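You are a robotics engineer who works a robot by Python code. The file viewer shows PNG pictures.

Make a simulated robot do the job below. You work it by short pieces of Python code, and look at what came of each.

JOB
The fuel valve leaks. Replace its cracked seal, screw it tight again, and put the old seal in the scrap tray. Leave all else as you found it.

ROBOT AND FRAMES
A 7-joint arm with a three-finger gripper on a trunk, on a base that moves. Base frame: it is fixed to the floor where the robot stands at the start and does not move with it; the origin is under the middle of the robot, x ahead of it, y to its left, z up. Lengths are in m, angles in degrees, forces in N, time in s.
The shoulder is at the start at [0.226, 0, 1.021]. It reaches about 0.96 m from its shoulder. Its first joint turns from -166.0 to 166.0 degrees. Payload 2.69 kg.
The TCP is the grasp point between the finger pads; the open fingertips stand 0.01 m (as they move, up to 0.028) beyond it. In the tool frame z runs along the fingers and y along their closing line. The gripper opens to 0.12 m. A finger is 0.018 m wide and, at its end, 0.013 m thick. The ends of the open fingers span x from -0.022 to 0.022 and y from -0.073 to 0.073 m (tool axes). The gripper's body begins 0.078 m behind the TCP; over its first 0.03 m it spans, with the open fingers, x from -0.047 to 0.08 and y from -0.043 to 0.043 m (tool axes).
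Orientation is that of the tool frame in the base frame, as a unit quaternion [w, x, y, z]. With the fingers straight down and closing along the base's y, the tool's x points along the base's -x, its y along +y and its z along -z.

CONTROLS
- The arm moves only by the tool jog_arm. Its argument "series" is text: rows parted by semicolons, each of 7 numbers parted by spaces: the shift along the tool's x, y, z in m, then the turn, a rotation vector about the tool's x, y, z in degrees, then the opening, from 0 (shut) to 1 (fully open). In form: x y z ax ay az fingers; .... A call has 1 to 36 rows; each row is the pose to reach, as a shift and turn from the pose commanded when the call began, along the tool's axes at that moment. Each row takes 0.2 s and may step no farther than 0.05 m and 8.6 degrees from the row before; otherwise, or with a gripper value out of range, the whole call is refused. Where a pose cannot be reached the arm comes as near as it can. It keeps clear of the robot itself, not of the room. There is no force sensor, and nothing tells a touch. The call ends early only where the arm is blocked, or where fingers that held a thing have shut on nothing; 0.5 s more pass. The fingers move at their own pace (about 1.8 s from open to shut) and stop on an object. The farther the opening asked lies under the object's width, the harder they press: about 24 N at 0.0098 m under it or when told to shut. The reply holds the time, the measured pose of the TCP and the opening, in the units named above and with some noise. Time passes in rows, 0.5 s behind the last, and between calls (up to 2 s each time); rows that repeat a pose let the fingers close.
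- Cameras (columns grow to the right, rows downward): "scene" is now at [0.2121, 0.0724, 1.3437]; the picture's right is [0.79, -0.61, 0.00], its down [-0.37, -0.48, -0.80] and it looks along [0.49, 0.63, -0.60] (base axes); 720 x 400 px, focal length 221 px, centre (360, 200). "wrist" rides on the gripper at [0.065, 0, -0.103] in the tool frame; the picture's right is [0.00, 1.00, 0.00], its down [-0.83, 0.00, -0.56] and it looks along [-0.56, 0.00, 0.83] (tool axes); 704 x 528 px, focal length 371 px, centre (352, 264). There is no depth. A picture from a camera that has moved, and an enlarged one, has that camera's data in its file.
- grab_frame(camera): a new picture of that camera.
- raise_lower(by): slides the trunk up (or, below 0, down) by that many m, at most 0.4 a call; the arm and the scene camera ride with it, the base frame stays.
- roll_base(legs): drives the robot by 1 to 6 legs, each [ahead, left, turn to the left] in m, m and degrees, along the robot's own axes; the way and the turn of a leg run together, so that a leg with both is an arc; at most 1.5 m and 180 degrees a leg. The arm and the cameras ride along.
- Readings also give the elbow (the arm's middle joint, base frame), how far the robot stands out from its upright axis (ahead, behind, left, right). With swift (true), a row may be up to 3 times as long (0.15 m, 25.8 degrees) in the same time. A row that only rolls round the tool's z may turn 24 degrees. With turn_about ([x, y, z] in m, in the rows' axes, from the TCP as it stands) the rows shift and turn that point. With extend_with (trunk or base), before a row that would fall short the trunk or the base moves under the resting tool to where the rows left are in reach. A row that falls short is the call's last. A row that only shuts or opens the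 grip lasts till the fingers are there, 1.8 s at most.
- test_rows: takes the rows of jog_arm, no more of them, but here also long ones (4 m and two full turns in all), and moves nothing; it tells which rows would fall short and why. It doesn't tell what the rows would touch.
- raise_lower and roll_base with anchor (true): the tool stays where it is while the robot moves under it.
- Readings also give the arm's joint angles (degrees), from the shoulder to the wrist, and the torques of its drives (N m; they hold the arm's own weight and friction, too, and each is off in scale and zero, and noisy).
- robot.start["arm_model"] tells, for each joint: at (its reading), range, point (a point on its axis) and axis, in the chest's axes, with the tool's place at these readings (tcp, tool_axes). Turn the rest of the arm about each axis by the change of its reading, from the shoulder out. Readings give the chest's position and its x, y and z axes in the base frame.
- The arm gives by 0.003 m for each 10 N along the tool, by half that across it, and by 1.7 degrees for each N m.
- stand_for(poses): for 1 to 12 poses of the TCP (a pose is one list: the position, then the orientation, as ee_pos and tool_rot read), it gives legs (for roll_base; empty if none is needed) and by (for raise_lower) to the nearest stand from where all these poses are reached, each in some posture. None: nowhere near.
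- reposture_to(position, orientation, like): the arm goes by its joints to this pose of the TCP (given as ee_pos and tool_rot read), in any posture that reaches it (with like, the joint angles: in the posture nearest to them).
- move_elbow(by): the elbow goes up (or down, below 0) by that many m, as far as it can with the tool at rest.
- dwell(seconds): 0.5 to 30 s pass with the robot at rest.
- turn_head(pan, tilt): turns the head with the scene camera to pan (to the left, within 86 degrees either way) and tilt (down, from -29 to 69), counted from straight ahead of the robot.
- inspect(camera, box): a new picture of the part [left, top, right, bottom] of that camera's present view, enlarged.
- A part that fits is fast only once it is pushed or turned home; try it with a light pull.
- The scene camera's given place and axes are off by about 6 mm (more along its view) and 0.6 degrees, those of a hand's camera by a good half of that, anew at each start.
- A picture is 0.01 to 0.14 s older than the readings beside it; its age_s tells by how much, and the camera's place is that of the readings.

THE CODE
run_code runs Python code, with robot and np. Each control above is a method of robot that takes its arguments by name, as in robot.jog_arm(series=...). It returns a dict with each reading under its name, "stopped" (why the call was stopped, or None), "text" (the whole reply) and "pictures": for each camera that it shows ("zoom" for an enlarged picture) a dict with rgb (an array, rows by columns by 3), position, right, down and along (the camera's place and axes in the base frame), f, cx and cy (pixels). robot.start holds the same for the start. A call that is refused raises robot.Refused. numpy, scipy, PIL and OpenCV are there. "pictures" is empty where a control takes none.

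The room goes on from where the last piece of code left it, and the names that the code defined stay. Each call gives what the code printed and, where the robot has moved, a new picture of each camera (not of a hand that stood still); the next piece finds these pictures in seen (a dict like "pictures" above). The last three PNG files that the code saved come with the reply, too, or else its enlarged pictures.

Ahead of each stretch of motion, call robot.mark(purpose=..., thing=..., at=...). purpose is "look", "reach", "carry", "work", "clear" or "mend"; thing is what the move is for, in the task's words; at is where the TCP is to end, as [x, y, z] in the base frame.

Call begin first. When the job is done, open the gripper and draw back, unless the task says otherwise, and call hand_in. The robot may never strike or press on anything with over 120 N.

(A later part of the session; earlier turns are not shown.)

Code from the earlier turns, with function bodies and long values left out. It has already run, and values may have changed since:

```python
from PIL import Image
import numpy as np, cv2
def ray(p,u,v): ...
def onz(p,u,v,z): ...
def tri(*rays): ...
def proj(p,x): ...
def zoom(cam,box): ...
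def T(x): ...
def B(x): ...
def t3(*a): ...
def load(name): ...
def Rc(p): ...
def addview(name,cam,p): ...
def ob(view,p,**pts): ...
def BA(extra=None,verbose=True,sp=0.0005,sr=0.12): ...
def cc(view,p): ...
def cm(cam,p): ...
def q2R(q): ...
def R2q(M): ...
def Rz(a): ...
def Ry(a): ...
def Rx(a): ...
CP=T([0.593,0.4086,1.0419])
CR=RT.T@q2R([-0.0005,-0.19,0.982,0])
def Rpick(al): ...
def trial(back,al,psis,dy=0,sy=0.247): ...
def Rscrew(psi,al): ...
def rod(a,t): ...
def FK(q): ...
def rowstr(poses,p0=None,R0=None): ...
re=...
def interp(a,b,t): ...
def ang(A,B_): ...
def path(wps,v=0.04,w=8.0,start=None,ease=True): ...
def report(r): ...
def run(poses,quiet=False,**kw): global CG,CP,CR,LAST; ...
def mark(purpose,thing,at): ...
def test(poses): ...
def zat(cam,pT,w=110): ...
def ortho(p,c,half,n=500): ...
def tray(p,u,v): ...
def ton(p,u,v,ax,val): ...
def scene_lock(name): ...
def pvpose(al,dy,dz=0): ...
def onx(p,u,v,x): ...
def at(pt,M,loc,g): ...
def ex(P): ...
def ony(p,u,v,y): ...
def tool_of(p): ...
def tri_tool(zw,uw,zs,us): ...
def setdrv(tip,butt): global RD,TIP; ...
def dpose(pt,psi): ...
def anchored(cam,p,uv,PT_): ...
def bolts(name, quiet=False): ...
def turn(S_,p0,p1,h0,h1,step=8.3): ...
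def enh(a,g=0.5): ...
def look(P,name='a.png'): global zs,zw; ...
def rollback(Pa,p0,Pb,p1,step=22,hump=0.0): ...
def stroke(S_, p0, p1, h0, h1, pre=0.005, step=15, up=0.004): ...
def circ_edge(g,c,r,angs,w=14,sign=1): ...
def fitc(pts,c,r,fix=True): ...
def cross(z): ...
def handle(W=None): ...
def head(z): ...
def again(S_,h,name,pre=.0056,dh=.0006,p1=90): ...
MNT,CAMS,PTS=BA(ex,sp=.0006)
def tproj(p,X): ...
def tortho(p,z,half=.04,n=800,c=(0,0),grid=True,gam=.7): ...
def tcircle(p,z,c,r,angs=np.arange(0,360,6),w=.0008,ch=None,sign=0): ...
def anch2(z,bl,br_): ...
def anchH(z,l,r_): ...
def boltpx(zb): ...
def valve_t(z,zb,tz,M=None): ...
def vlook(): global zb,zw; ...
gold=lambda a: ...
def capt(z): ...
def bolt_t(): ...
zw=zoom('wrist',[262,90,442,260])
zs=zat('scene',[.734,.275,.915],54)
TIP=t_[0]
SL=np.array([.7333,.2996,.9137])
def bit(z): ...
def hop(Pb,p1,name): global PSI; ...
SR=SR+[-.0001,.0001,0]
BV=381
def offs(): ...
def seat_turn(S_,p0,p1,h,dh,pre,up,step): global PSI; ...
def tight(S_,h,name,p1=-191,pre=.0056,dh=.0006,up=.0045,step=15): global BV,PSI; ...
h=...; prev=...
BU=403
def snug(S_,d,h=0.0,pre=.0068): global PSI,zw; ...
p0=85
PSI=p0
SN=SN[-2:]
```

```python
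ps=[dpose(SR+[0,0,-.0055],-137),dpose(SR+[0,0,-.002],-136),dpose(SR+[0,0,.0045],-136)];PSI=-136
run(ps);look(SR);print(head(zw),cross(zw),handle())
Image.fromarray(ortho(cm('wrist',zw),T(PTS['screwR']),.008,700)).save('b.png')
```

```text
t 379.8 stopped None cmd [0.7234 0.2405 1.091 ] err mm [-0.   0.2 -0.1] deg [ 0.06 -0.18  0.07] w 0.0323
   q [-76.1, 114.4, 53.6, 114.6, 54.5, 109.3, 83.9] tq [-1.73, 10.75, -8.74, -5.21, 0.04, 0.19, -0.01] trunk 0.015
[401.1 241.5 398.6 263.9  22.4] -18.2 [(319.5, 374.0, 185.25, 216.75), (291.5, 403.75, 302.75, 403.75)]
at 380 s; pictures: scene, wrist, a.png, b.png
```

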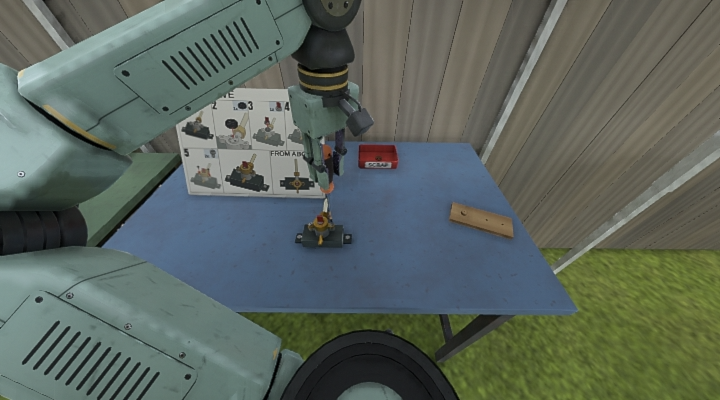

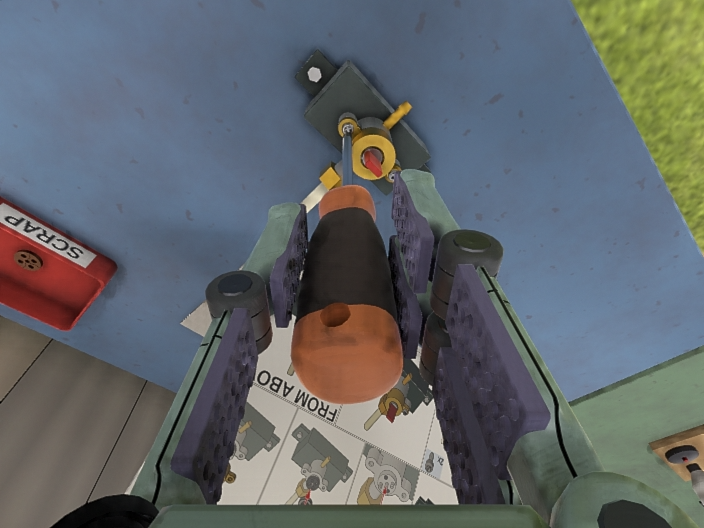

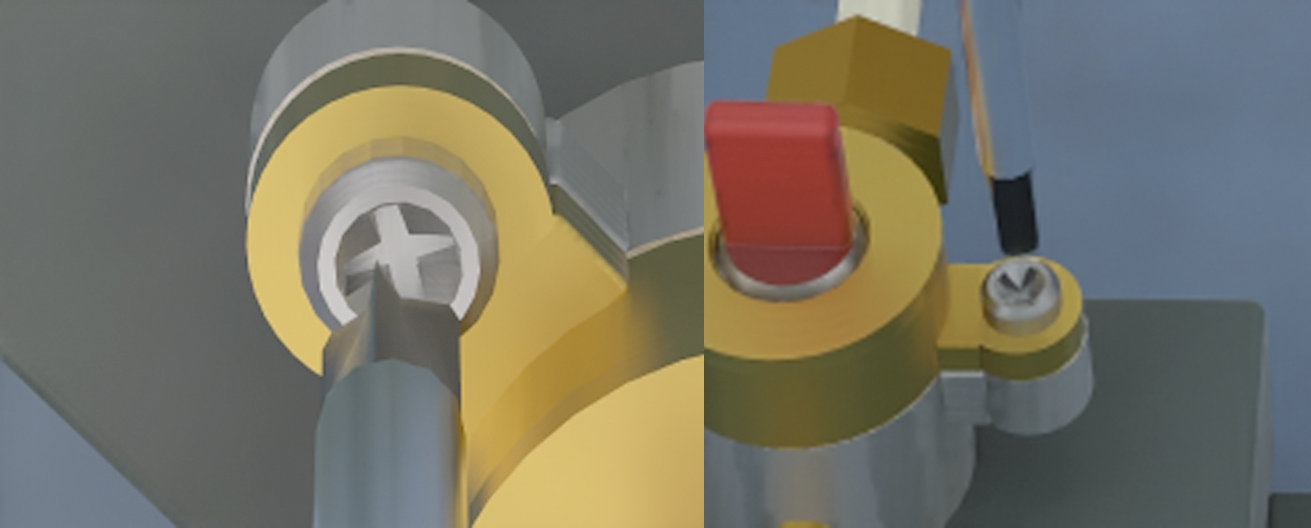

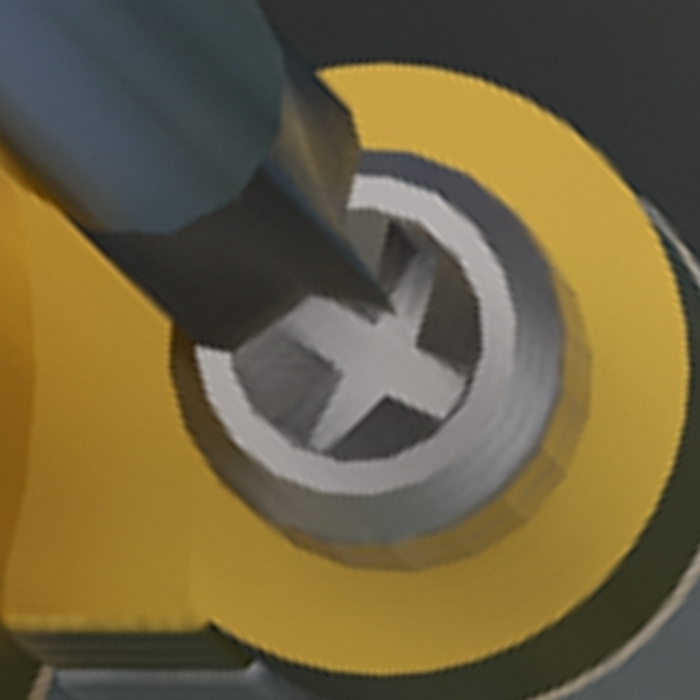

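```python
setdrv([-0.0020,-0.0015,0.1730],[-0.0162,-0.0001,-0.022]);BU=391;BV=359
hop(SL+[0,0,.0034],78,'screwdriver to the left screw');look(SL,'b.png');print(head(zw),cross(zw))
assert -28<cross(zw)<-10
mark('work','left screw',dpose(SL,-130)[0])
seat_turn(SL,78,-85,.0004,.0003,.0066,None,12);SN=[]
for k in range(4):
    if LAST['joint torques'][6]>.11 or abs(LAST['grip_width']-.0323)>.0006: break
    snug(SL,14,0)
look(SL);Image.fromarray(np.hstack(SN)).save('c.png') if SN else None;print(handle())
```

```text
t 382.9 stopped None cmd [0.7366 0.3138 1.0895] err mm [-0.2  1.1 -1.5] deg [ 0.3  -0.06 -0.17] w 0.0323
   q [-83.7, 112.7, 58.2, 106.3, 53.4, 109.0, -114.5] tq [-2.13, 12.32, -9.47, -4.27, -0.15, 0.06, 0.0] trunk 0.015
[387.8 258.4 387.1 296.5  38.2] -22.5
offset mm [-0.7955 -0.1773  0.    ]
t 386.8 stopped None cmd [0.7343 0.2851 1.0796] err mm [-0.6 -0.5  1.4] deg [ 0.09 -0.08 -0.07] w 0.0323
   q [-77.3, 112.0, 56.8, 111.1, 58.2, 113.3, 39.5] tq [-2.13, 10.62, -7.96, -3.73, 0.04, 0.01, -0.04] trunk 0.015
psi -99 tq [-2.14, 9.95, -7.15, -3.48, -0.11, 0.1, 0.04] w 0.0323 18.6 -22.0 345
psi -113 tq [-2.27, 9.78, -7.32, -3.66, -0.04, 0.09, 0.08] w 0.0323 20.3 -20.9 380
psi -127 tq [-2.16, 9.87, -7.12, -3.22, -0.04, 0.17, 0.17] w 0.0323 22.6 -20.8 383
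[(320.0, 374.75, 184.25, 216.0), (291.25, 401.5, 303.5, 408.75)]
at 390 s; pictures: scene, wrist, b.png, a.png, c.png
```

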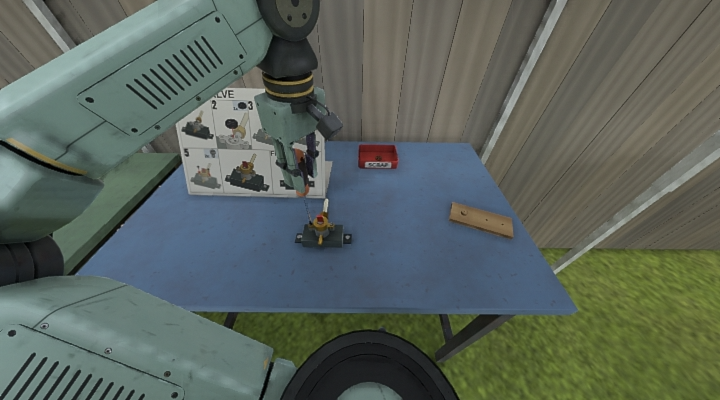

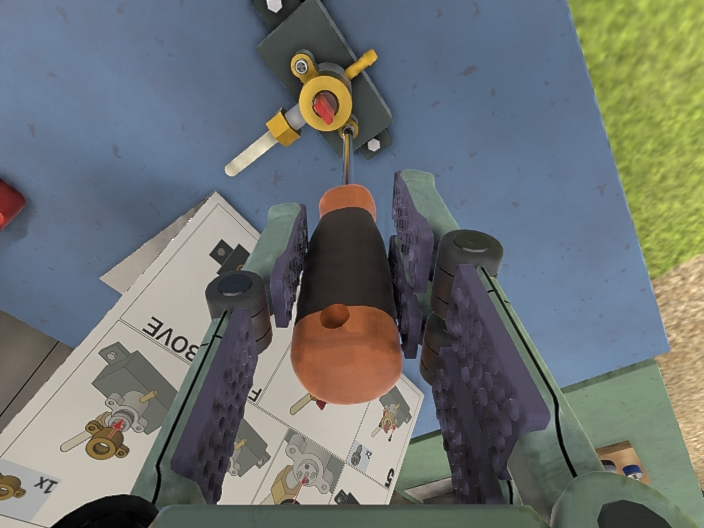

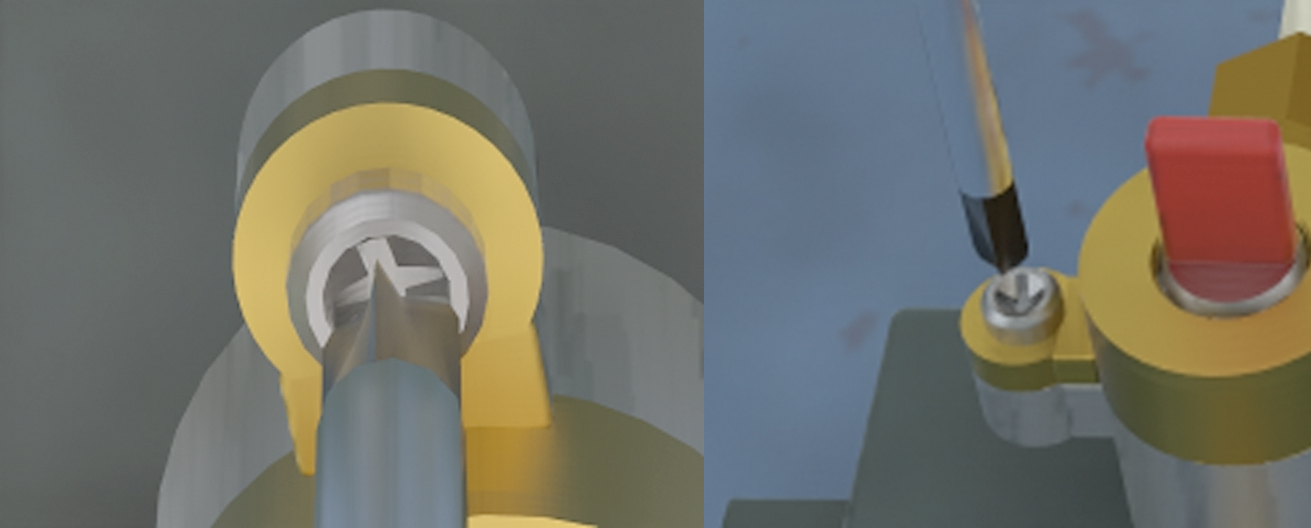

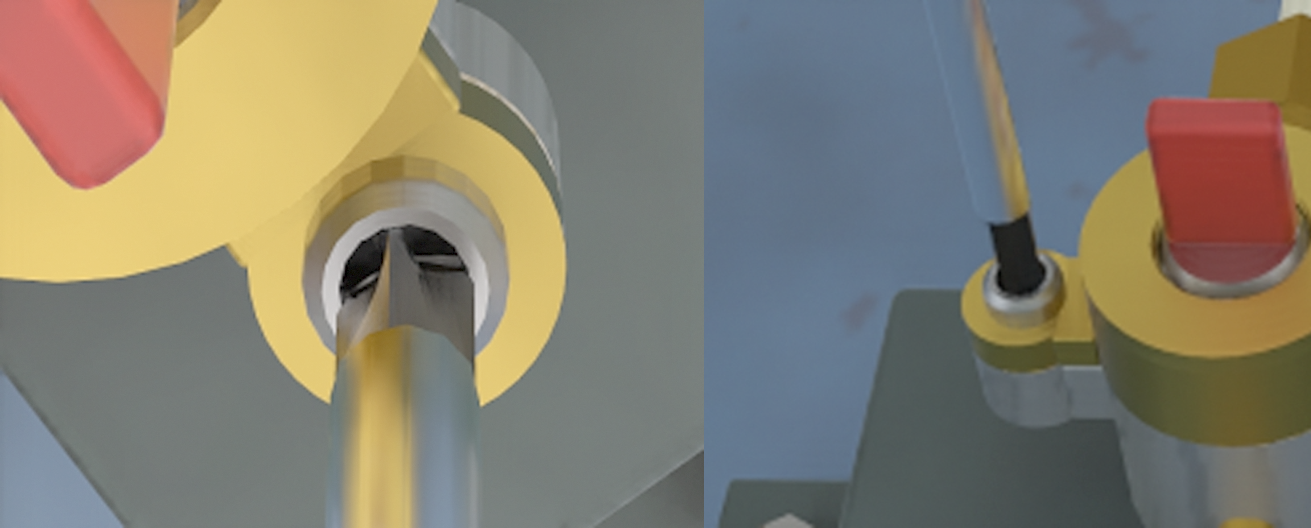

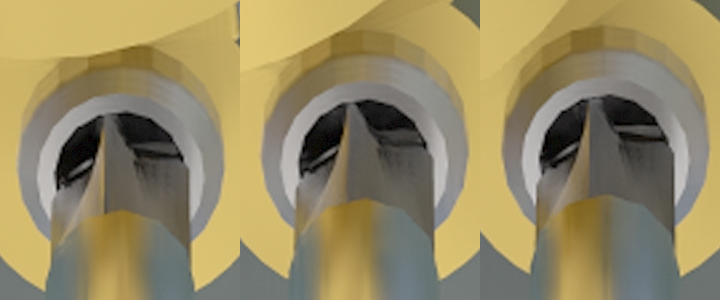

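```python
HP=np.array([-0.0124,0,0.027])
def pre_path():
    return [dpose(SL+[0,0,.02],-120),at([.68,.26,.92],Rscrew(-90,10),TIP,0),at([.63,.31,.892],Rscrew(-90,74),HP,0),([.63,.33,.96],Rscrew(-90,20),0),([.63,.33,.96],Rscrew(0,0),0),([.63,.33,.96],Rscrew(90,0),0),([.63,.33,.883],Rscrew(90,0),0),([.63,.33,1.02],Rscrew(90,0),0),([.65,.33,1.05],Rscrew(0,0),0),([.68,.33,1.08],Rscrew(-90,20),0)]
for al in (90,60):
  for sy in (.30,.25):
    for name,pp in (('fwd',[-90,-70,-60,-50,-40,-30,-20,-10]),('back',[-90,-100,-110,-120,-130,-140,-150,-160])):
      for back in (0,.12):
        po=pre_path()+[(np.array([.7333+back,sy,.91+.165])-.016*Rscrew(p,al)[:,2],Rscrew(p,al),0) for p in pp]
        t=robot.test_rows(series=rowstr([(np.array(p,float),M,g) for p,M,g in po]))['text'];m=re.search(r'row ([\d, ]+)\(',t)
        print(al,sy,name,back,[pp[int(k)-11] if int(k)>10 else 'p'+k for k in m.group(1).replace(' ','').split(',')] if m else t,t[t.find('('):][:45] if m else '')
```

```text
90 0.3 fwd 0 [-20, -10] (row 17: joint 4 at its end (1 is at the shou
90 0.3 fwd 0.12 every row is in reach 
90 0.3 back 0 [-130, -140, -150, -160] (row 15: joint 6 at its end (1 is at the shou
90 0.3 back 0.12 [-120, -130, -140, -150, -160] (row 14: joint 6 at its end (1 is at the shou
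90 0.25 fwd 0 [-30, -20, -10] (row 16: joint 4 at its end (1 is at the shou
90 0.25 fwd 0.12 [-10] (row 18: joint 4 at its end (1 is at the shou
90 0.25 back 0 [-140, -150, -160] (row 16: joint 6 at its end (1 is at the shou
90 0.25 back 0.12 [-130, -140, -150, -160] (row 15: joint 6 at its end (1 is at the shou
60 0.3 fwd 0 every row is in reach 
60 0.3 fwd 0.12 every row is in reach 
60 0.3 back 0 [-130, -140, -150, -160] (row 15: joint 6 at its end (1 is at the shou
60 0.3 back 0.12 [-120, -130, -140, -150, -160] (row 14: joint 6 at its end (1 is at the shou
60 0.25 fwd 0 [-10] (row 18: joint 4 at its end (1 is at the shou
60 0.25 fwd 0.12 every row is in reach 
60 0.25 back 0 [-140, -150, -160] (row 16: joint 2, 6 at its end (1 is at the s
60 0.25 back 0.12 [-130, -140, -150, -160] (row 15: joint 2, 6 at its end (1 is at the s
at 390 s; pictures: scene, wrist
```

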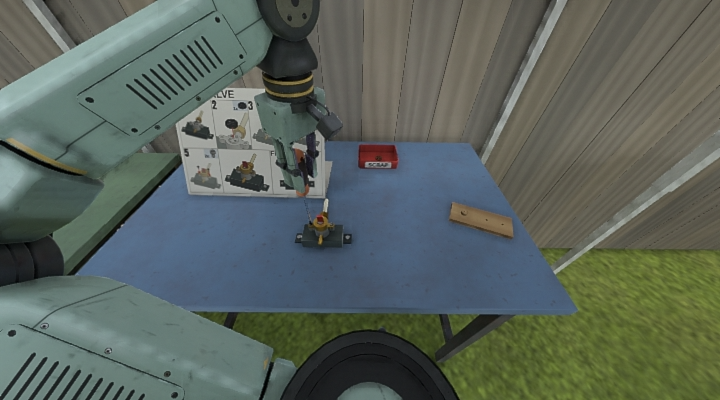

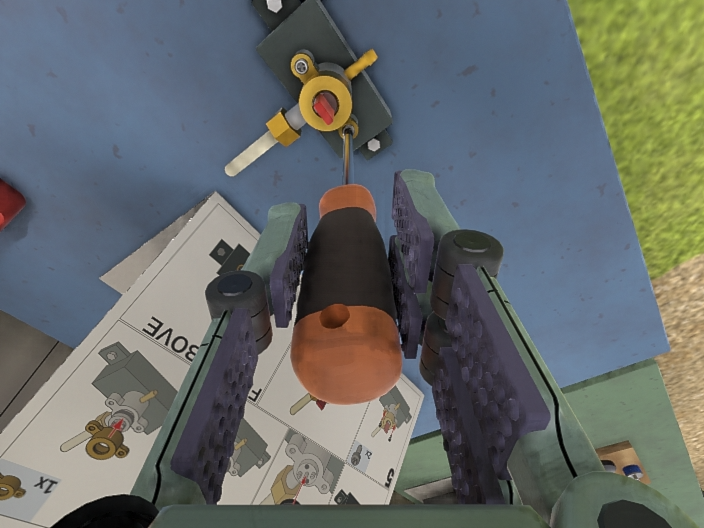

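```python
run([dpose(SL+[0,0,-.0055],-124),dpose(SL+[0,0,-.002],-123),dpose(SL+[0,0,.008],-123)]);PSI=-123
look(SL);zr=zat('wrist',T(PTS['screwR']),44)
Image.fromarray(np.hstack([ortho(cm('wrist',zw),T(PTS['screwL']),.008,700),ortho(cm('wrist',zr),T(PTS['screwR']),.008,700)])).save('a.png')
lay=at([.63,.34,.8678],Rscrew(-90,74),HP,0)
wp=[dpose(SL+[-.02,0,.018],-113),at([.68,.27,.92],Rscrew(-95,10),TIP,0),at([.655,.22,.895],Rscrew(-90,40),TIP,0),at([.635,.198,.88],Rscrew(-90,62),TIP,0),at([.63,.34,.892],Rscrew(-90,74),HP,0)]
ps=path(wp,v=.03,w=7.5);ps+=path([lay],v=.008,start=ps[-1])
print(np.array([p+M@TIP for p,M,g in ps]))
if 'every' in test(ps):
    mark('carry','screwdriver',lay[0]);r=run(ps)
    z1=zat('scene',[.63,.31,.88],160);Image.fromarray(z1['rgb']).save('b.png')
```

```text
t 390.9 stopped None cmd [0.7252 0.2875 1.0941] err mm [0.9 1.5 0.1] deg [ 0.06 -0.13  0.12] w 0.0323
   q [-81.0, 113.8, 54.4, 112.1, 56.6, 111.2, 78.6] tq [-1.16, 11.74, -8.82, -4.84, -0.11, 0.16, -0.08] trunk 0.015
[[0.7261 0.2996 0.9253]
 [0.7119 0.2986 0.9311]
 [0.7002 0.2895 0.9264]
 [0.6897 0.2801 0.9228]
 [0.6806 0.2707 0.9201]
 [0.6738 0.2575 0.9107]
 [0.6676 0.2447 0.9032]
 [0.6618 0.2331 0.8982]
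 [0.6565 0.2227 0.8954]
 [0.6504 0.2132 0.89  ]
 [0.6438 0.2053 0.8846]
 [0.6373 0.1995 0.8809]
 [0.6338 0.1968 0.8732]
 [0.6323 0.1965 0.8655]
 [0.6315 0.1968 0.8618]
 [0.6315 0.1968 0.8585]
 [0.6315 0.1968 0.8519]
 [0.6315 0.1968 0.8454]
 [0.6315 0.1968 0.8402]
 [0.6315 0.1968 0.8376]]
every row is in reach
t 395.4 stopped None cmd [0.63   0.3625 0.8872] err mm [ 0.6  0.2 -0.5] deg [-0.22  0.17 -0.05] w 0.0323
   q [-112.9, 63.3, 80.5, 107.4, 36.2, 104.8, 77.1] tq [-1.73, 12.52, -9.11, 3.38, -1.38, -0.19, -0.1] trunk 0.015
at 395 s; pictures: scene, wrist, a.png, b.png
```

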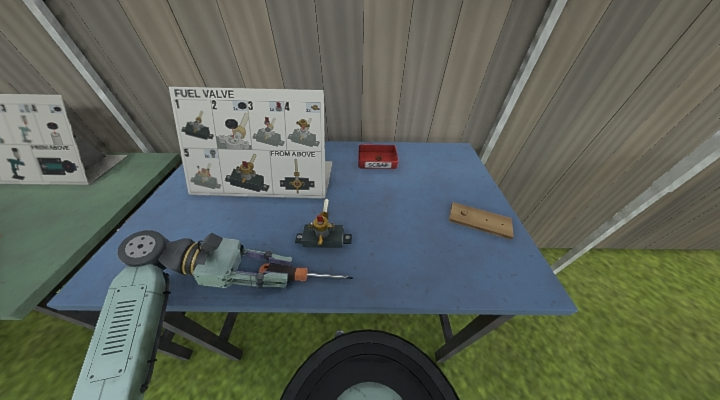

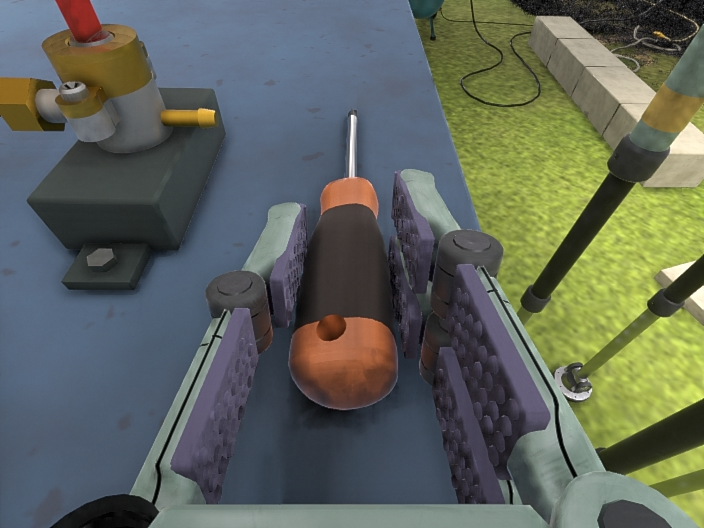

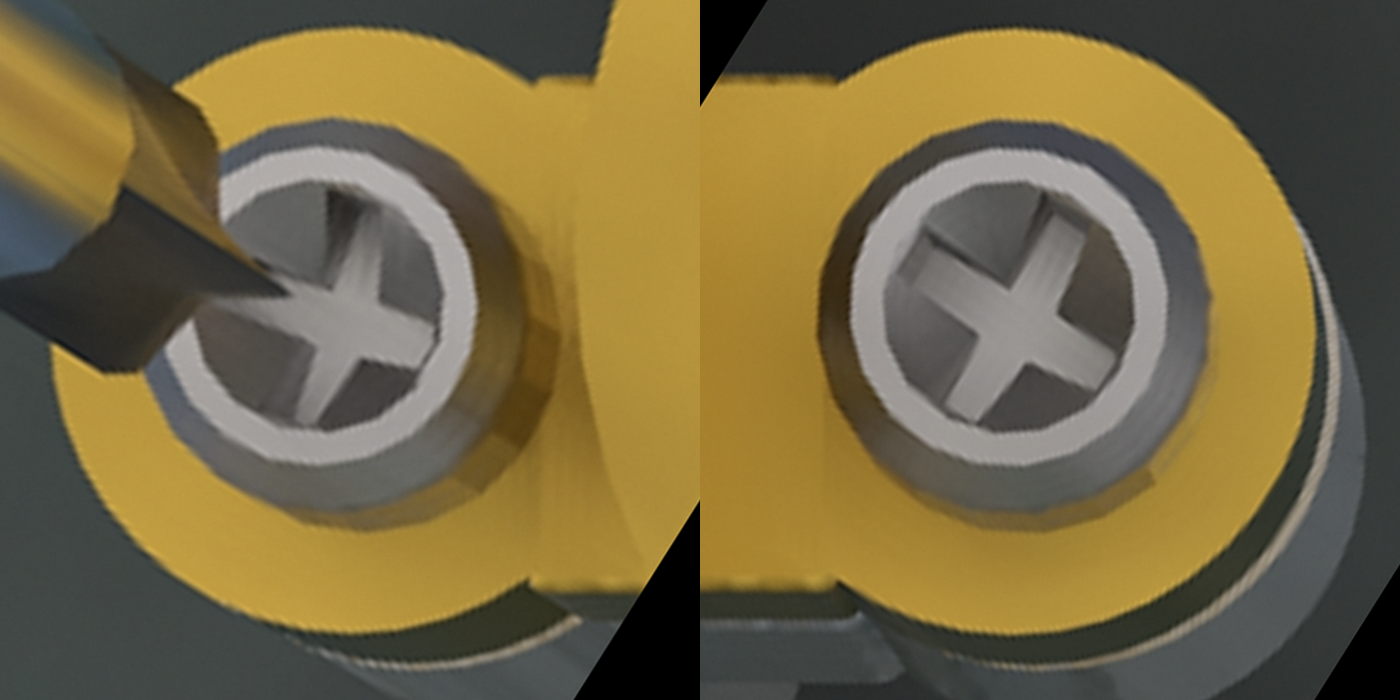

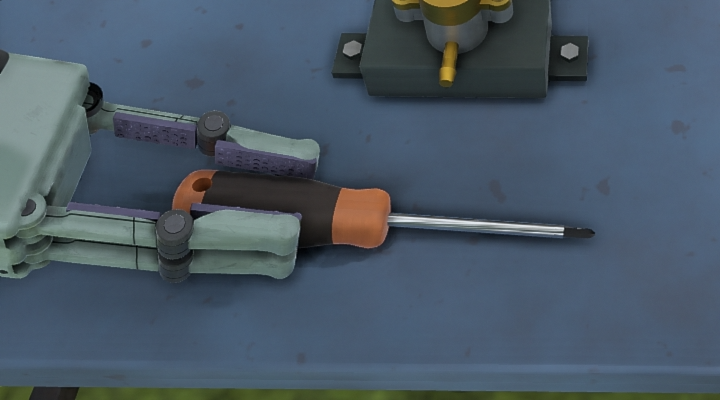

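```python
mark('clear','screwdriver',CP+[0,.01,.05])
ps=[(CP,CR,.45)];ps+=path([(CP+[0,.006,.045],Rscrew(-90,66),.45)],start=ps[-1],v=.025,ease=False);run(ps,quiet=True)
MX=Rscrew(-90,15)@Rz(180);G=at([.631,.358,.8522+.022*np.sin(np.radians(15))],MX,[0,0,.027],.45)
wp=[([.635,.372,.965],Rscrew(-90,42)@Rz(-25),.45),([.635,.374,.97],Rscrew(-90,22)@Rz(-100),.45),(G[0]-.06*MX[:,2],Rscrew(-90,15)@Rz(-172),.45),(G[0]-.04*MX[:,2],MX,.45)]
ps=path(wp,v=.025,w=13)
if 'every' in test(ps+[G]):
    mark('reach','screwdriver',G[0]);run(ps,swift=True)
    W=robot.grab_frame(camera='wrist')['pictures']['wrist'];zt=zat('wrist',[.63,.20,.855],60);z1=zat('scene',[.63,.30,.87],130)
```

```text
every row is in reach
t 400.8 stopped None cmd [0.631  0.3753 0.9226] err mm [-1.  -1.4 -0.9] deg [-0.01 -0.12  0.32] w 0.0534
   q [-115.0, 107.8, 76.1, 128.5, 53.1, 85.2, -105.0] tq [-1.92, 10.72, -9.4, -3.25, -0.57, -0.17, -0.03] trunk 0.015
at 401 s; pictures: scene, wrist, 725_zoom.png, 727_zoom.png
```

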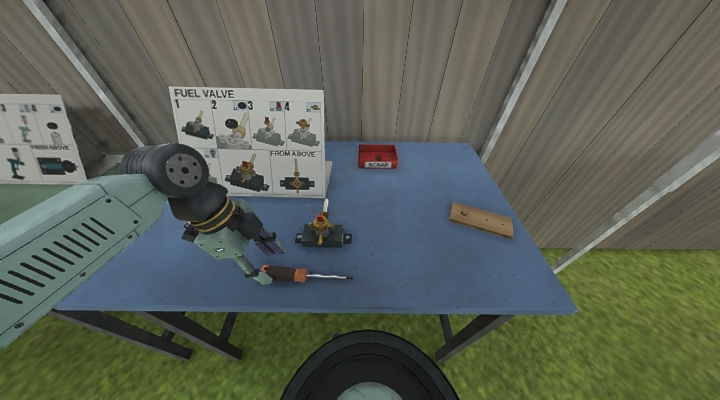

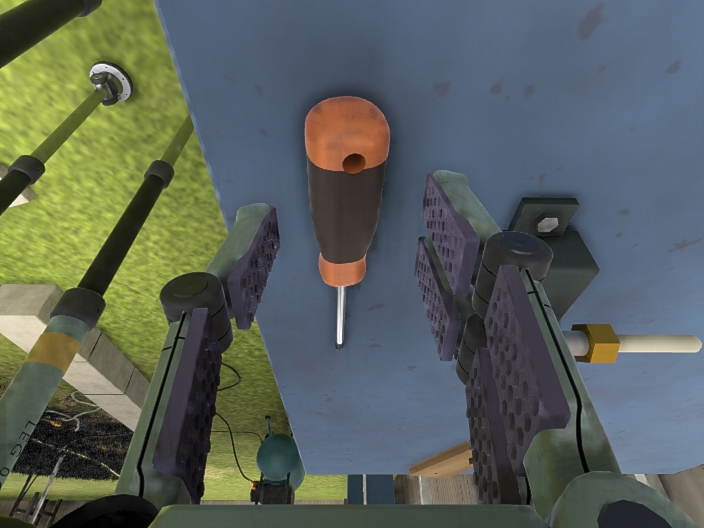

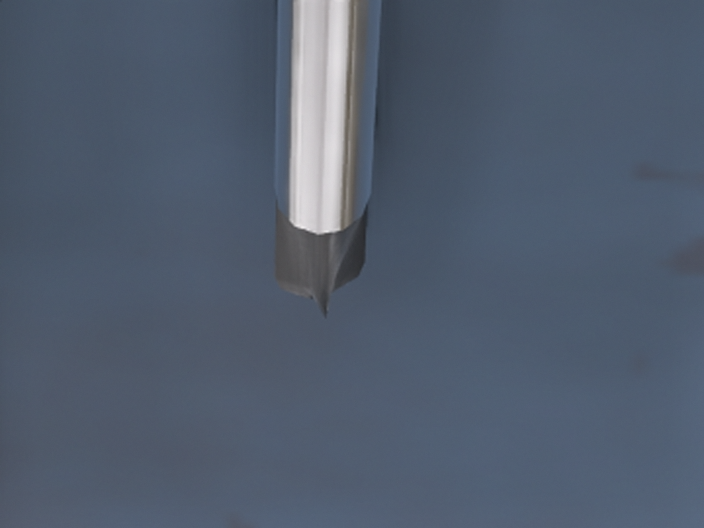

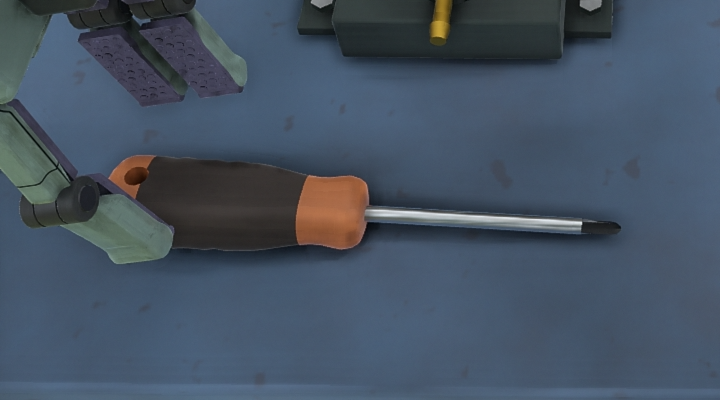

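```python
MX=Rscrew(-91.3,15)@Rz(180);G=at([.631,.358,.8522+.022*np.sin(np.radians(15))],MX,[0,0,.027],.40)
run(path([G],v=.012)+[(G[0],G[1],0)]);GX=G
W=robot.grab_frame(camera='wrist')['pictures']['wrist'];zt=zat('wrist',[.627,.197,.855],44);z1=zat('scene',[.63,.30,.87],130)
```

```text
t 402.8 stopped None cmd [0.6312 0.365  0.884 ] err mm [0.8 0.  0.2] deg [-0.14 -0.14 -0.04] w 0.0339
   q [-113.7, 106.1, 81.1, 131.4, 57.6, 81.6, -105.2] tq [-1.59, 10.71, -9.3, -2.78, -0.54, -0.12, -0.02] trunk 0.015
at 403 s; pictures: scene, wrist, 732_zoom.png, 734_zoom.png
```

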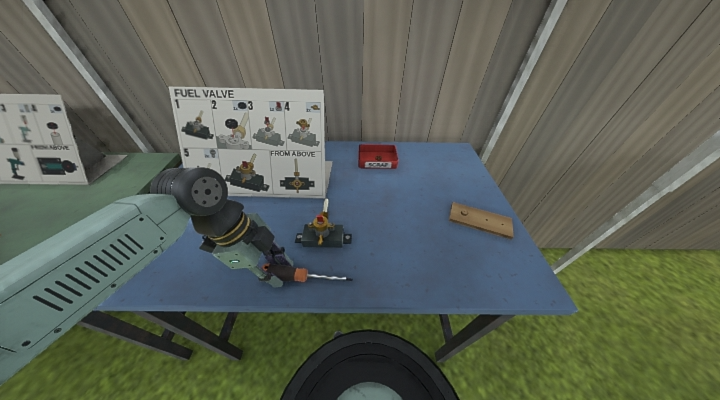

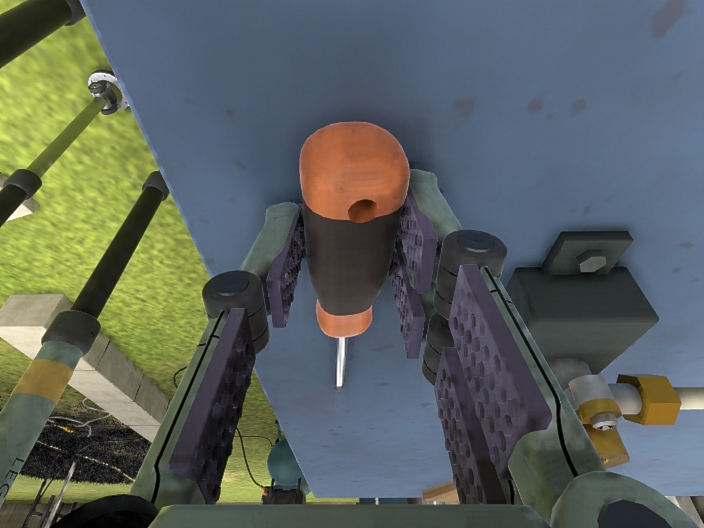

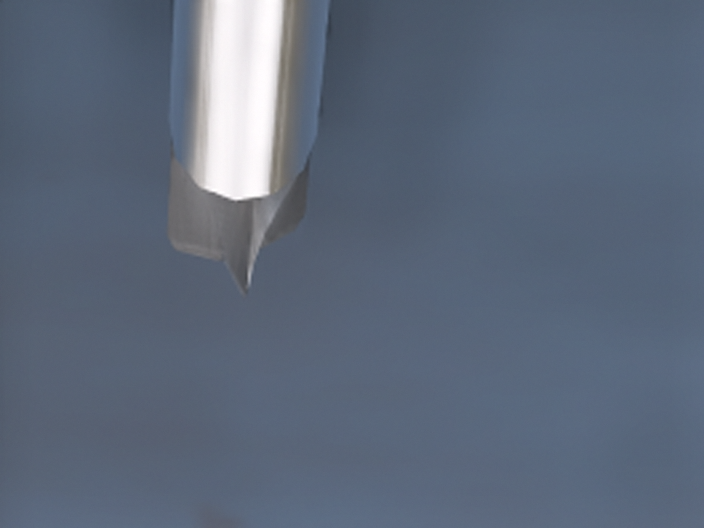

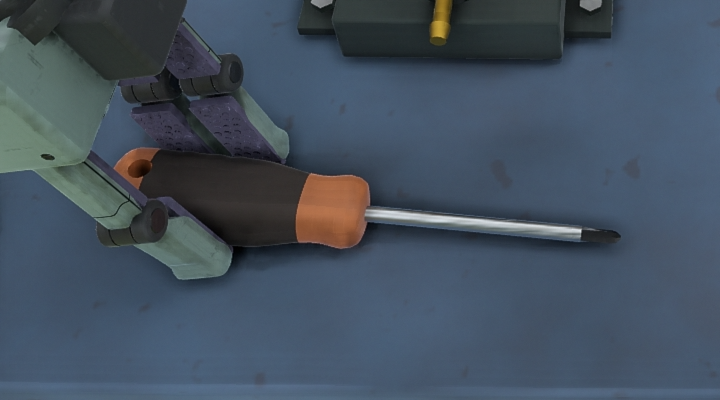

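```python
t_=tri_tool(zt,(236,260),z1,(620,237));print(t_);b_=tri_tool(W,(355,171),z1,(141,190));print(b_);c_=tri_tool(W,(344.5,311),z1,(349,211));print(c_)
def setdrv2(tip,butt):
    global TIP,RD
    TIP=np.array(tip);z=TIP-np.array(butt);z/=np.linalg.norm(z);x=np.array([0,0,1.]);x-=z*(x@z);x/=np.linalg.norm(x);RD=np.array([x,np.cross(z,x),z]).T
setdrv2(t_[0],b_[0]);print(RD[:,2]);BUTT=b_[0]
E=dpose(SL+[0,0,.008],-27)
wp=[([.631,.37,.96],MX,0),([.65,.38,1.04],Rscrew(-90,8)@Rz(-130),0),([.67,.39,1.07],Rscrew(-45,15)@Rz(-15),0),dpose(SL+[-.005,.03,.025],-35),dpose(SL+[0,.004,.016],-28),E]
ps=path(wp,v=.03,w=8)
print(np.array([np.r_[p+M@TIP,p-.2354*M[:,2]] for p,M,g in ps]));test(ps)
```

```text
(array([-0.1552, -0.0069,  0.0703]), array([0.6218, 0.1962, 0.8545]), np.float64(0.0001))
(array([0.0285, 0.002 , 0.0085]), array([0.6346, 0.3894, 0.8662]), np.float64(0.0001))
(array([-0.0508, -0.0018,  0.0361]), array([0.6291, 0.3058, 0.8603]), np.float64(0.0001))
[-0.9467 -0.0456  0.3187]
[[0.6205 0.1981 0.8708 0.6325 0.4269 1.1259]
 [0.6204 0.2    0.8999 0.6324 0.4288 1.1551]
 [0.6203 0.2019 0.9291 0.6324 0.4307 1.1842]
 [0.6041 0.2064 0.9404 0.6364 0.4285 1.1997]
 [0.5866 0.2138 0.9491 0.6403 0.4256 1.2134]
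 [0.5702 0.2239 0.9573 0.6435 0.4226 1.2271]
 [0.5552 0.2366 0.9652 0.6462 0.4196 1.2407]
 [0.5419 0.2517 0.9729 0.6482 0.4166 1.2541]
 [0.5308 0.2689 0.9804 0.6496 0.4139 1.2675]
 [0.5219 0.2871 0.9821 0.6484 0.4124 1.2751]
 [0.5155 0.306  0.9795 0.6455 0.4124 1.2784]
 [0.5118 0.326  0.9767 0.6425 0.413  1.2815]
 [0.5107 0.3466 0.9739 0.6395 0.4143 1.2844]
 [0.5125 0.3676 0.9712 0.6366 0.4162 1.2871]
 [0.5171 0.3884 0.9687 0.6339 0.4188 1.2896]
 [0.5245 0.4087 0.9664 0.6314 0.4221 1.292 ]
 [0.5345 0.4283 0.9646 0.6293 0.4259 1.2942]
 [0.547  0.4467 0.9633 0.6277 0.4303 1.2962]
 [0.5633 0.451  0.9578 0.6187 0.4368 1.2959]
 [0.5837 0.4356 0.947  0.5995 0.4453 1.2894]
 [0.6058 0.4191 0.9385 0.5818 0.4528 1.2789]
 [0.6294 0.4017 0.9328 0.5662 0.4591 1.2649]
 [0.6541 0.3836 0.9299 0.5531 0.464  1.2476]
 [0.6795 0.365  0.93   0.5427 0.4672 1.2274]
 [0.7054 0.3462 0.9332 0.5355 0.4685 1.2048]
 [0.7289 0.3266 0.9377 0.5305 0.4621 1.1823]
 [0.7329 0.3059 0.9305 0.5222 0.4216 1.1752]
 [0.7333 0.2996 0.9217 0.5195 0.4092 1.1664]]
every row is in reach
at 403 s; pictures: scene, wrist
```

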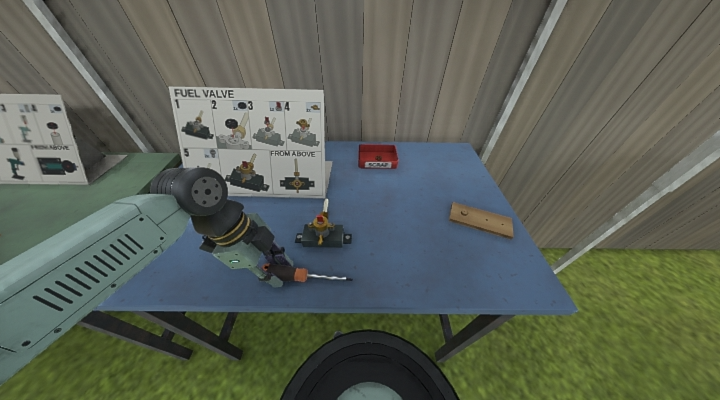

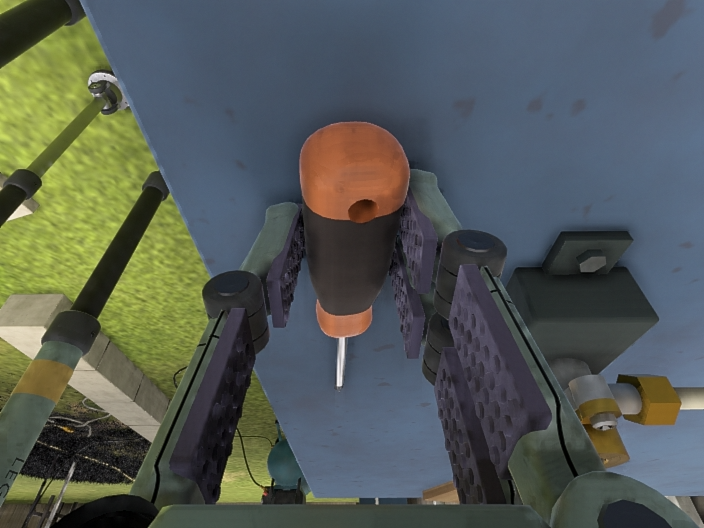

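```python
mark('carry','screwdriver to the left screw',E[0]);run(ps);PSI=-27
def look2(P,name='a.png'):
    global zs,zw
    zs=zat('scene',P+np.array([0,0,.004]),36);zw=zoom('wrist',[317,374,361,407])
    Image.fromarray(np.hstack([enh(zw['rgb'],.6),cv2.resize(enh(zs['rgb'][:,130:590],.75),(607,528))])).save(name)
look2(SL);print(tproj(zw,TIP))
```

```text
t 408.8 stopped None cmd [0.7183 0.3079 1.0913] err mm [-0.   2.  -0.6] deg [-0.15 -0.07  0.15] w 0.0339
   q [-115.4, 71.4, 50.0, 141.5, 68.6, 57.3, -2.5] tq [-1.64, 10.8, -8.19, -2.9, -0.2, -1.63, -0.02] trunk 0.015
[350.7328 261.4619]
at 409 s; pictures: scene, wrist, a.png
```

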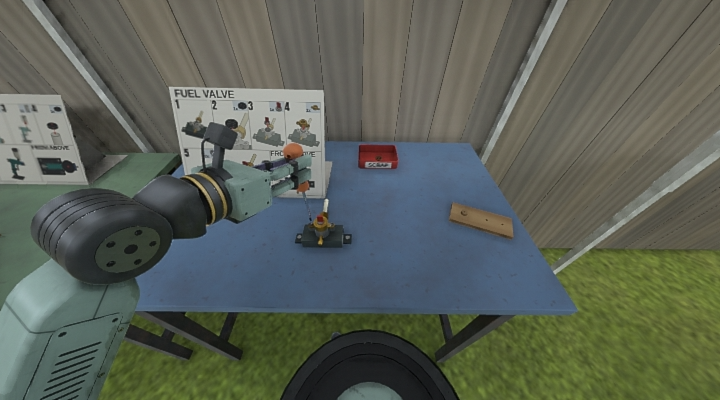

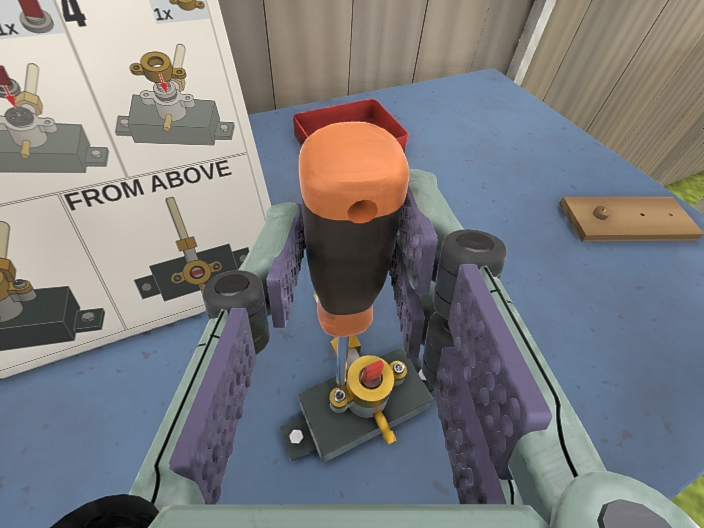

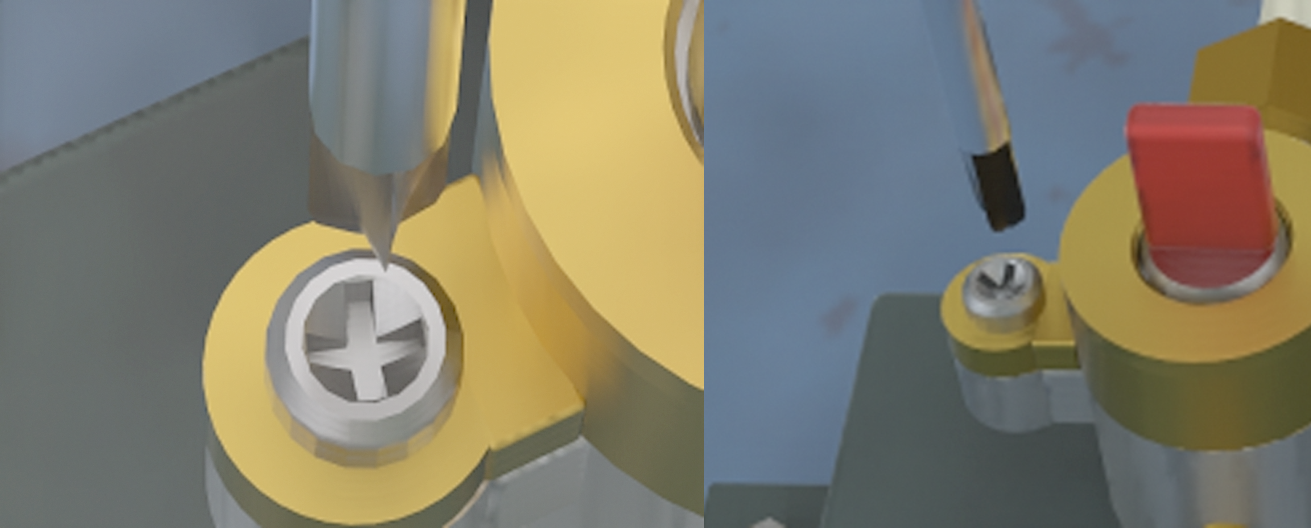

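```python
def rel(S_,ws,wb,ss,sb):
    f=lambda p:((p[0]-704)/1.32+130,p[1]/1.32)
    cw=anchored('wrist',zw,ws,S_);cs=anchored('scene',zs,f(ss),S_)
    for a,b in zip(wb,sb):
        x,e=t3(ray(cw,*a),ray(cs,*f(b)));print((x-S_)*1000,e*1000)
rel(SL,(365.5,338.5),[(373,243),(376,210.5),(384,102)],(1002,275),[(1005,229),(1000,206),(986,140)])
print(ton(zw,373,243,0,TIP[0]),TIP)
Image.fromarray(cv2.resize(enh(zs['rgb'][60:260,280:440],.6),None,fx=4,fy=4,interpolation=cv2.INTER_CUBIC)).save('a.png')
```

```text
[ 1.9221 -1.0003  6.0134] [0.1 0.1]
[ 1.9798 -1.0179 10.0184] [0.1 0.1]
[ 2.5888 -1.1589 20.9935] [0.4 0.4]
[-0.1552 -0.0059  0.0713] [-0.1552 -0.0069  0.0703]
at 409 s; pictures: a.png
```

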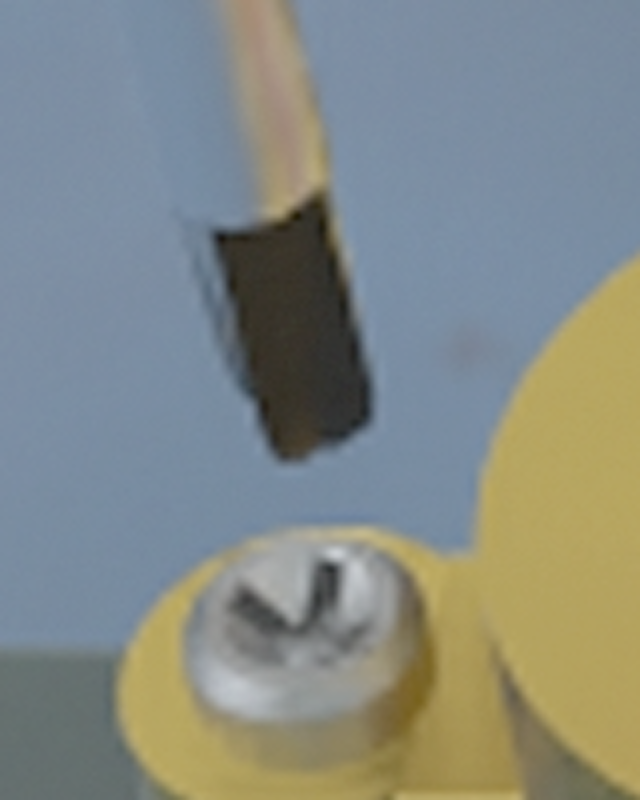

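```python
setdrv2(TIP+CR.T@np.array([.0019,-.001,-.002]),BUTT+[0,-.0003,0])
mark('work','left screw',dpose(SL,-60)[0])
run([dpose(SL+[0,0,h],-27) for h in(.004,.002,0,-.0015)]);look2(SL)
```

```text
t 410.1 stopped None cmd [0.7179 0.3078 1.084 ] err mm [ 0.5 -0.2 -0.8] deg [-0.08 -0.16  0.05] w 0.0339
   q [-115.9, 71.1, 50.7, 142.0, 69.1, 57.6, -2.2] tq [-2.22, 10.23, -7.88, -2.28, -0.07, -1.64, -0.02] trunk 0.015
at 410 s; pictures: scene, wrist, a.png
```

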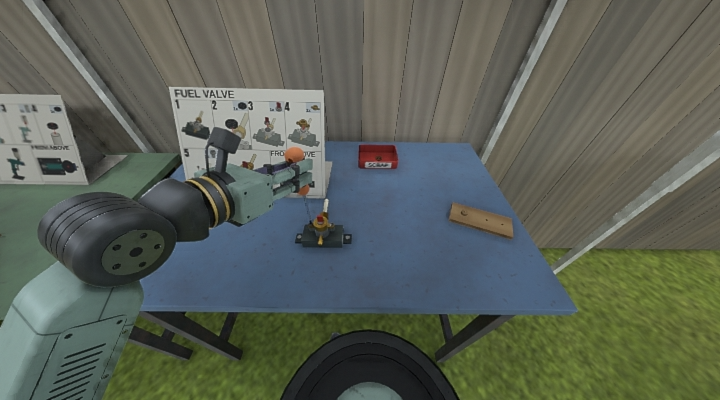

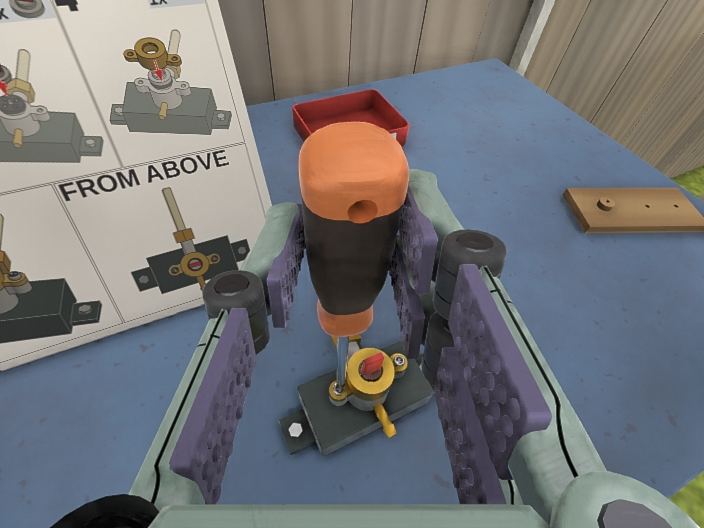

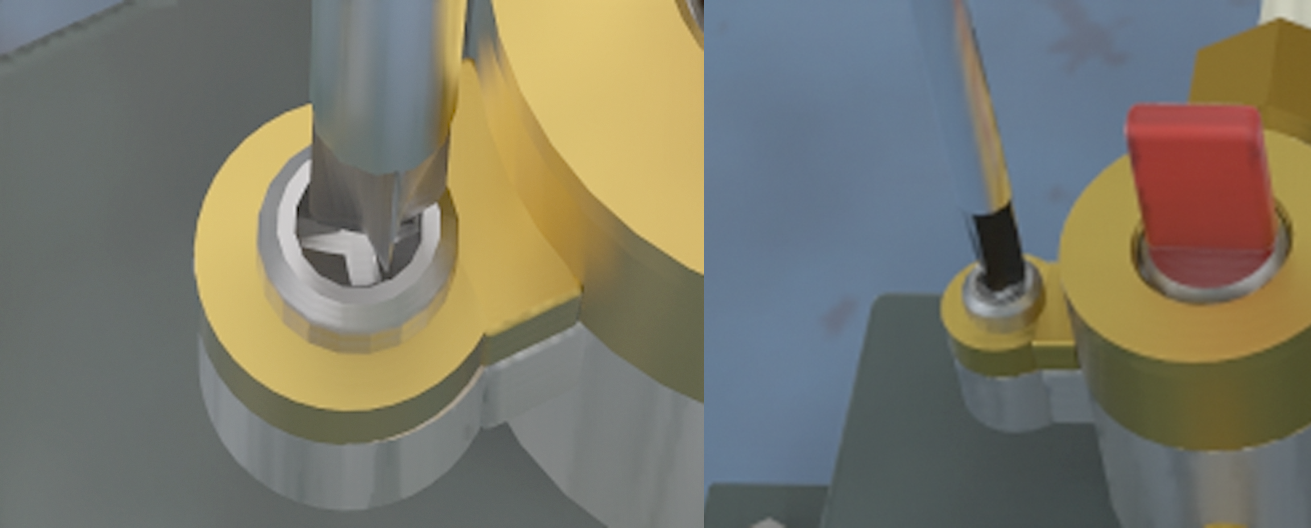

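```python
def wrench(r):
    tcp,Mt,pts,axs=FK(r['joint angles']);t=np.array(r['joint torques'][4:])-[-.07,.05,-.04]
    M=np.linalg.solve(axs[4:],t);rv=tcp+Mt@TIP-pts[5];return round(float(M@rv/rv[2]),2)
print('free',wrench(LAST))
setdrv2(TIP+[0,.0006,0],BUTT+[0,.0003,0])
r=run([dpose(SL+[0,0,h],-27) for h in(-.003,-.0045,-.006)]);print(wrench(r));look2(SL,'a.png')
```

```text
free -0.03
t 410.8 stopped None cmd [0.7182 0.3084 1.0795] err mm [-0.4 -0.4  0.9] deg [ 0.   -0.37  0.03] w 0.0339
   q [-116.1, 70.5, 51.3, 142.3, 69.5, 57.6, -1.8] tq [-2.0, 10.22, -5.58, -1.07, -0.08, -0.53, -0.03] trunk 0.015
-0.02
at 411 s; pictures: scene, wrist, a.png
```

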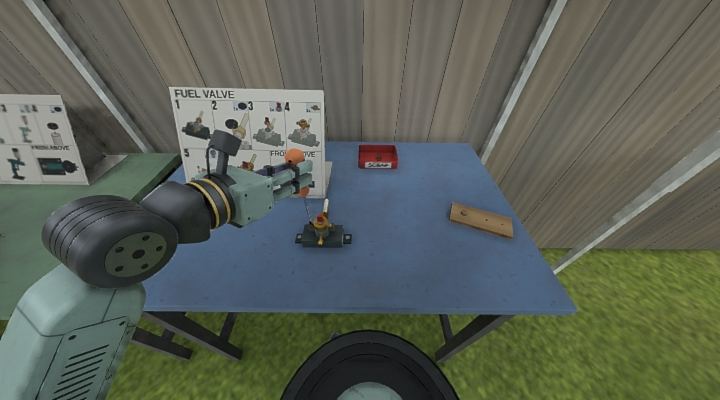

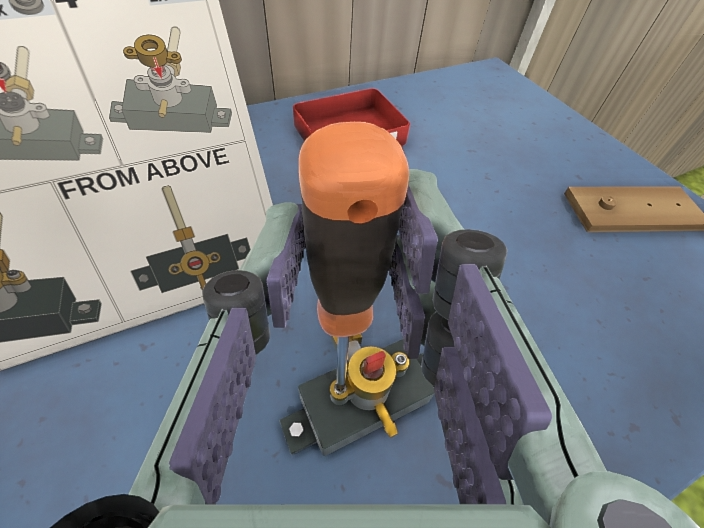

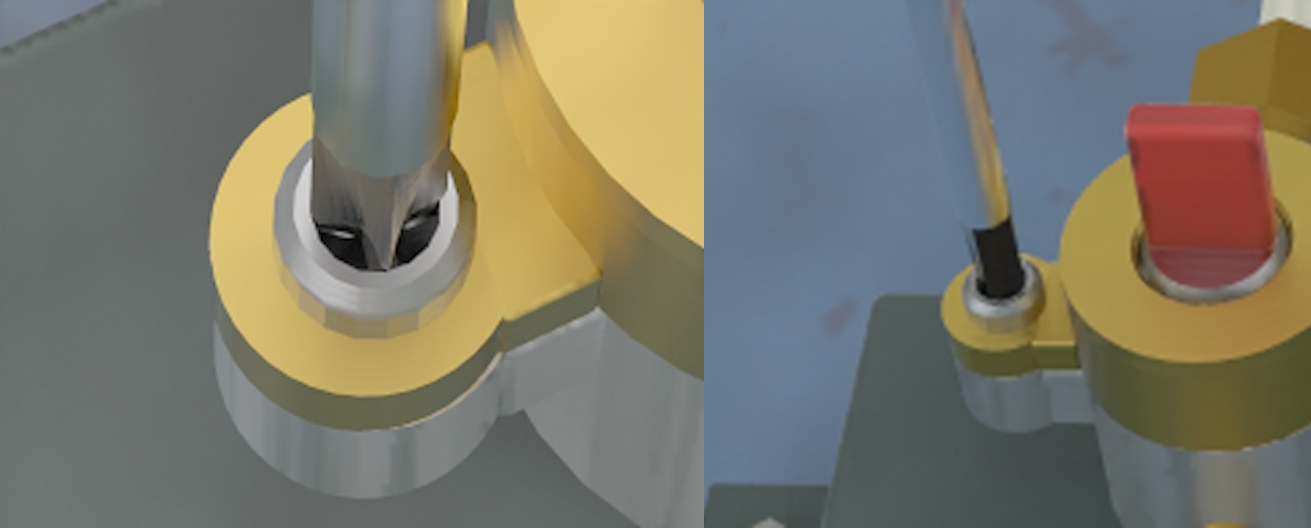

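```python
SN=[enh(zw['rgb'][60:400,230:530],.6)]
def snug2(S_,d,pre=.0072):
    global PSI,zw
    r=run(turn(S_,PSI,PSI-d,-pre,-pre,4),quiet=True);PSI-=d
    zw=zoom('wrist',[317,374,361,407]);print('psi',round(PSI),'tq',r['joint torques'],'w',r['grip_width'],'torque',wrench(r));SN.append(enh(zw['rgb'][60:400,230:530],.6));return abs(wrench(r))
t=snug2(SL,18)
if t<.45 and abs(LAST['grip_width']-.0339)<.0008: t=snug2(SL,10)
look2(SL);Image.fromarray(np.hstack(SN)).save('b.png')
```

```text
psi -45 tq [-0.82, 11.08, -4.75, 0.68, -0.62, 0.53, -0.1] w 0.0339 torque -0.37
psi -55 tq [-1.62, 12.69, -5.41, 1.61, -0.58, 0.46, -0.07] w 0.0339 torque -0.37
at 413 s; pictures: scene, wrist, a.png, b.png
```

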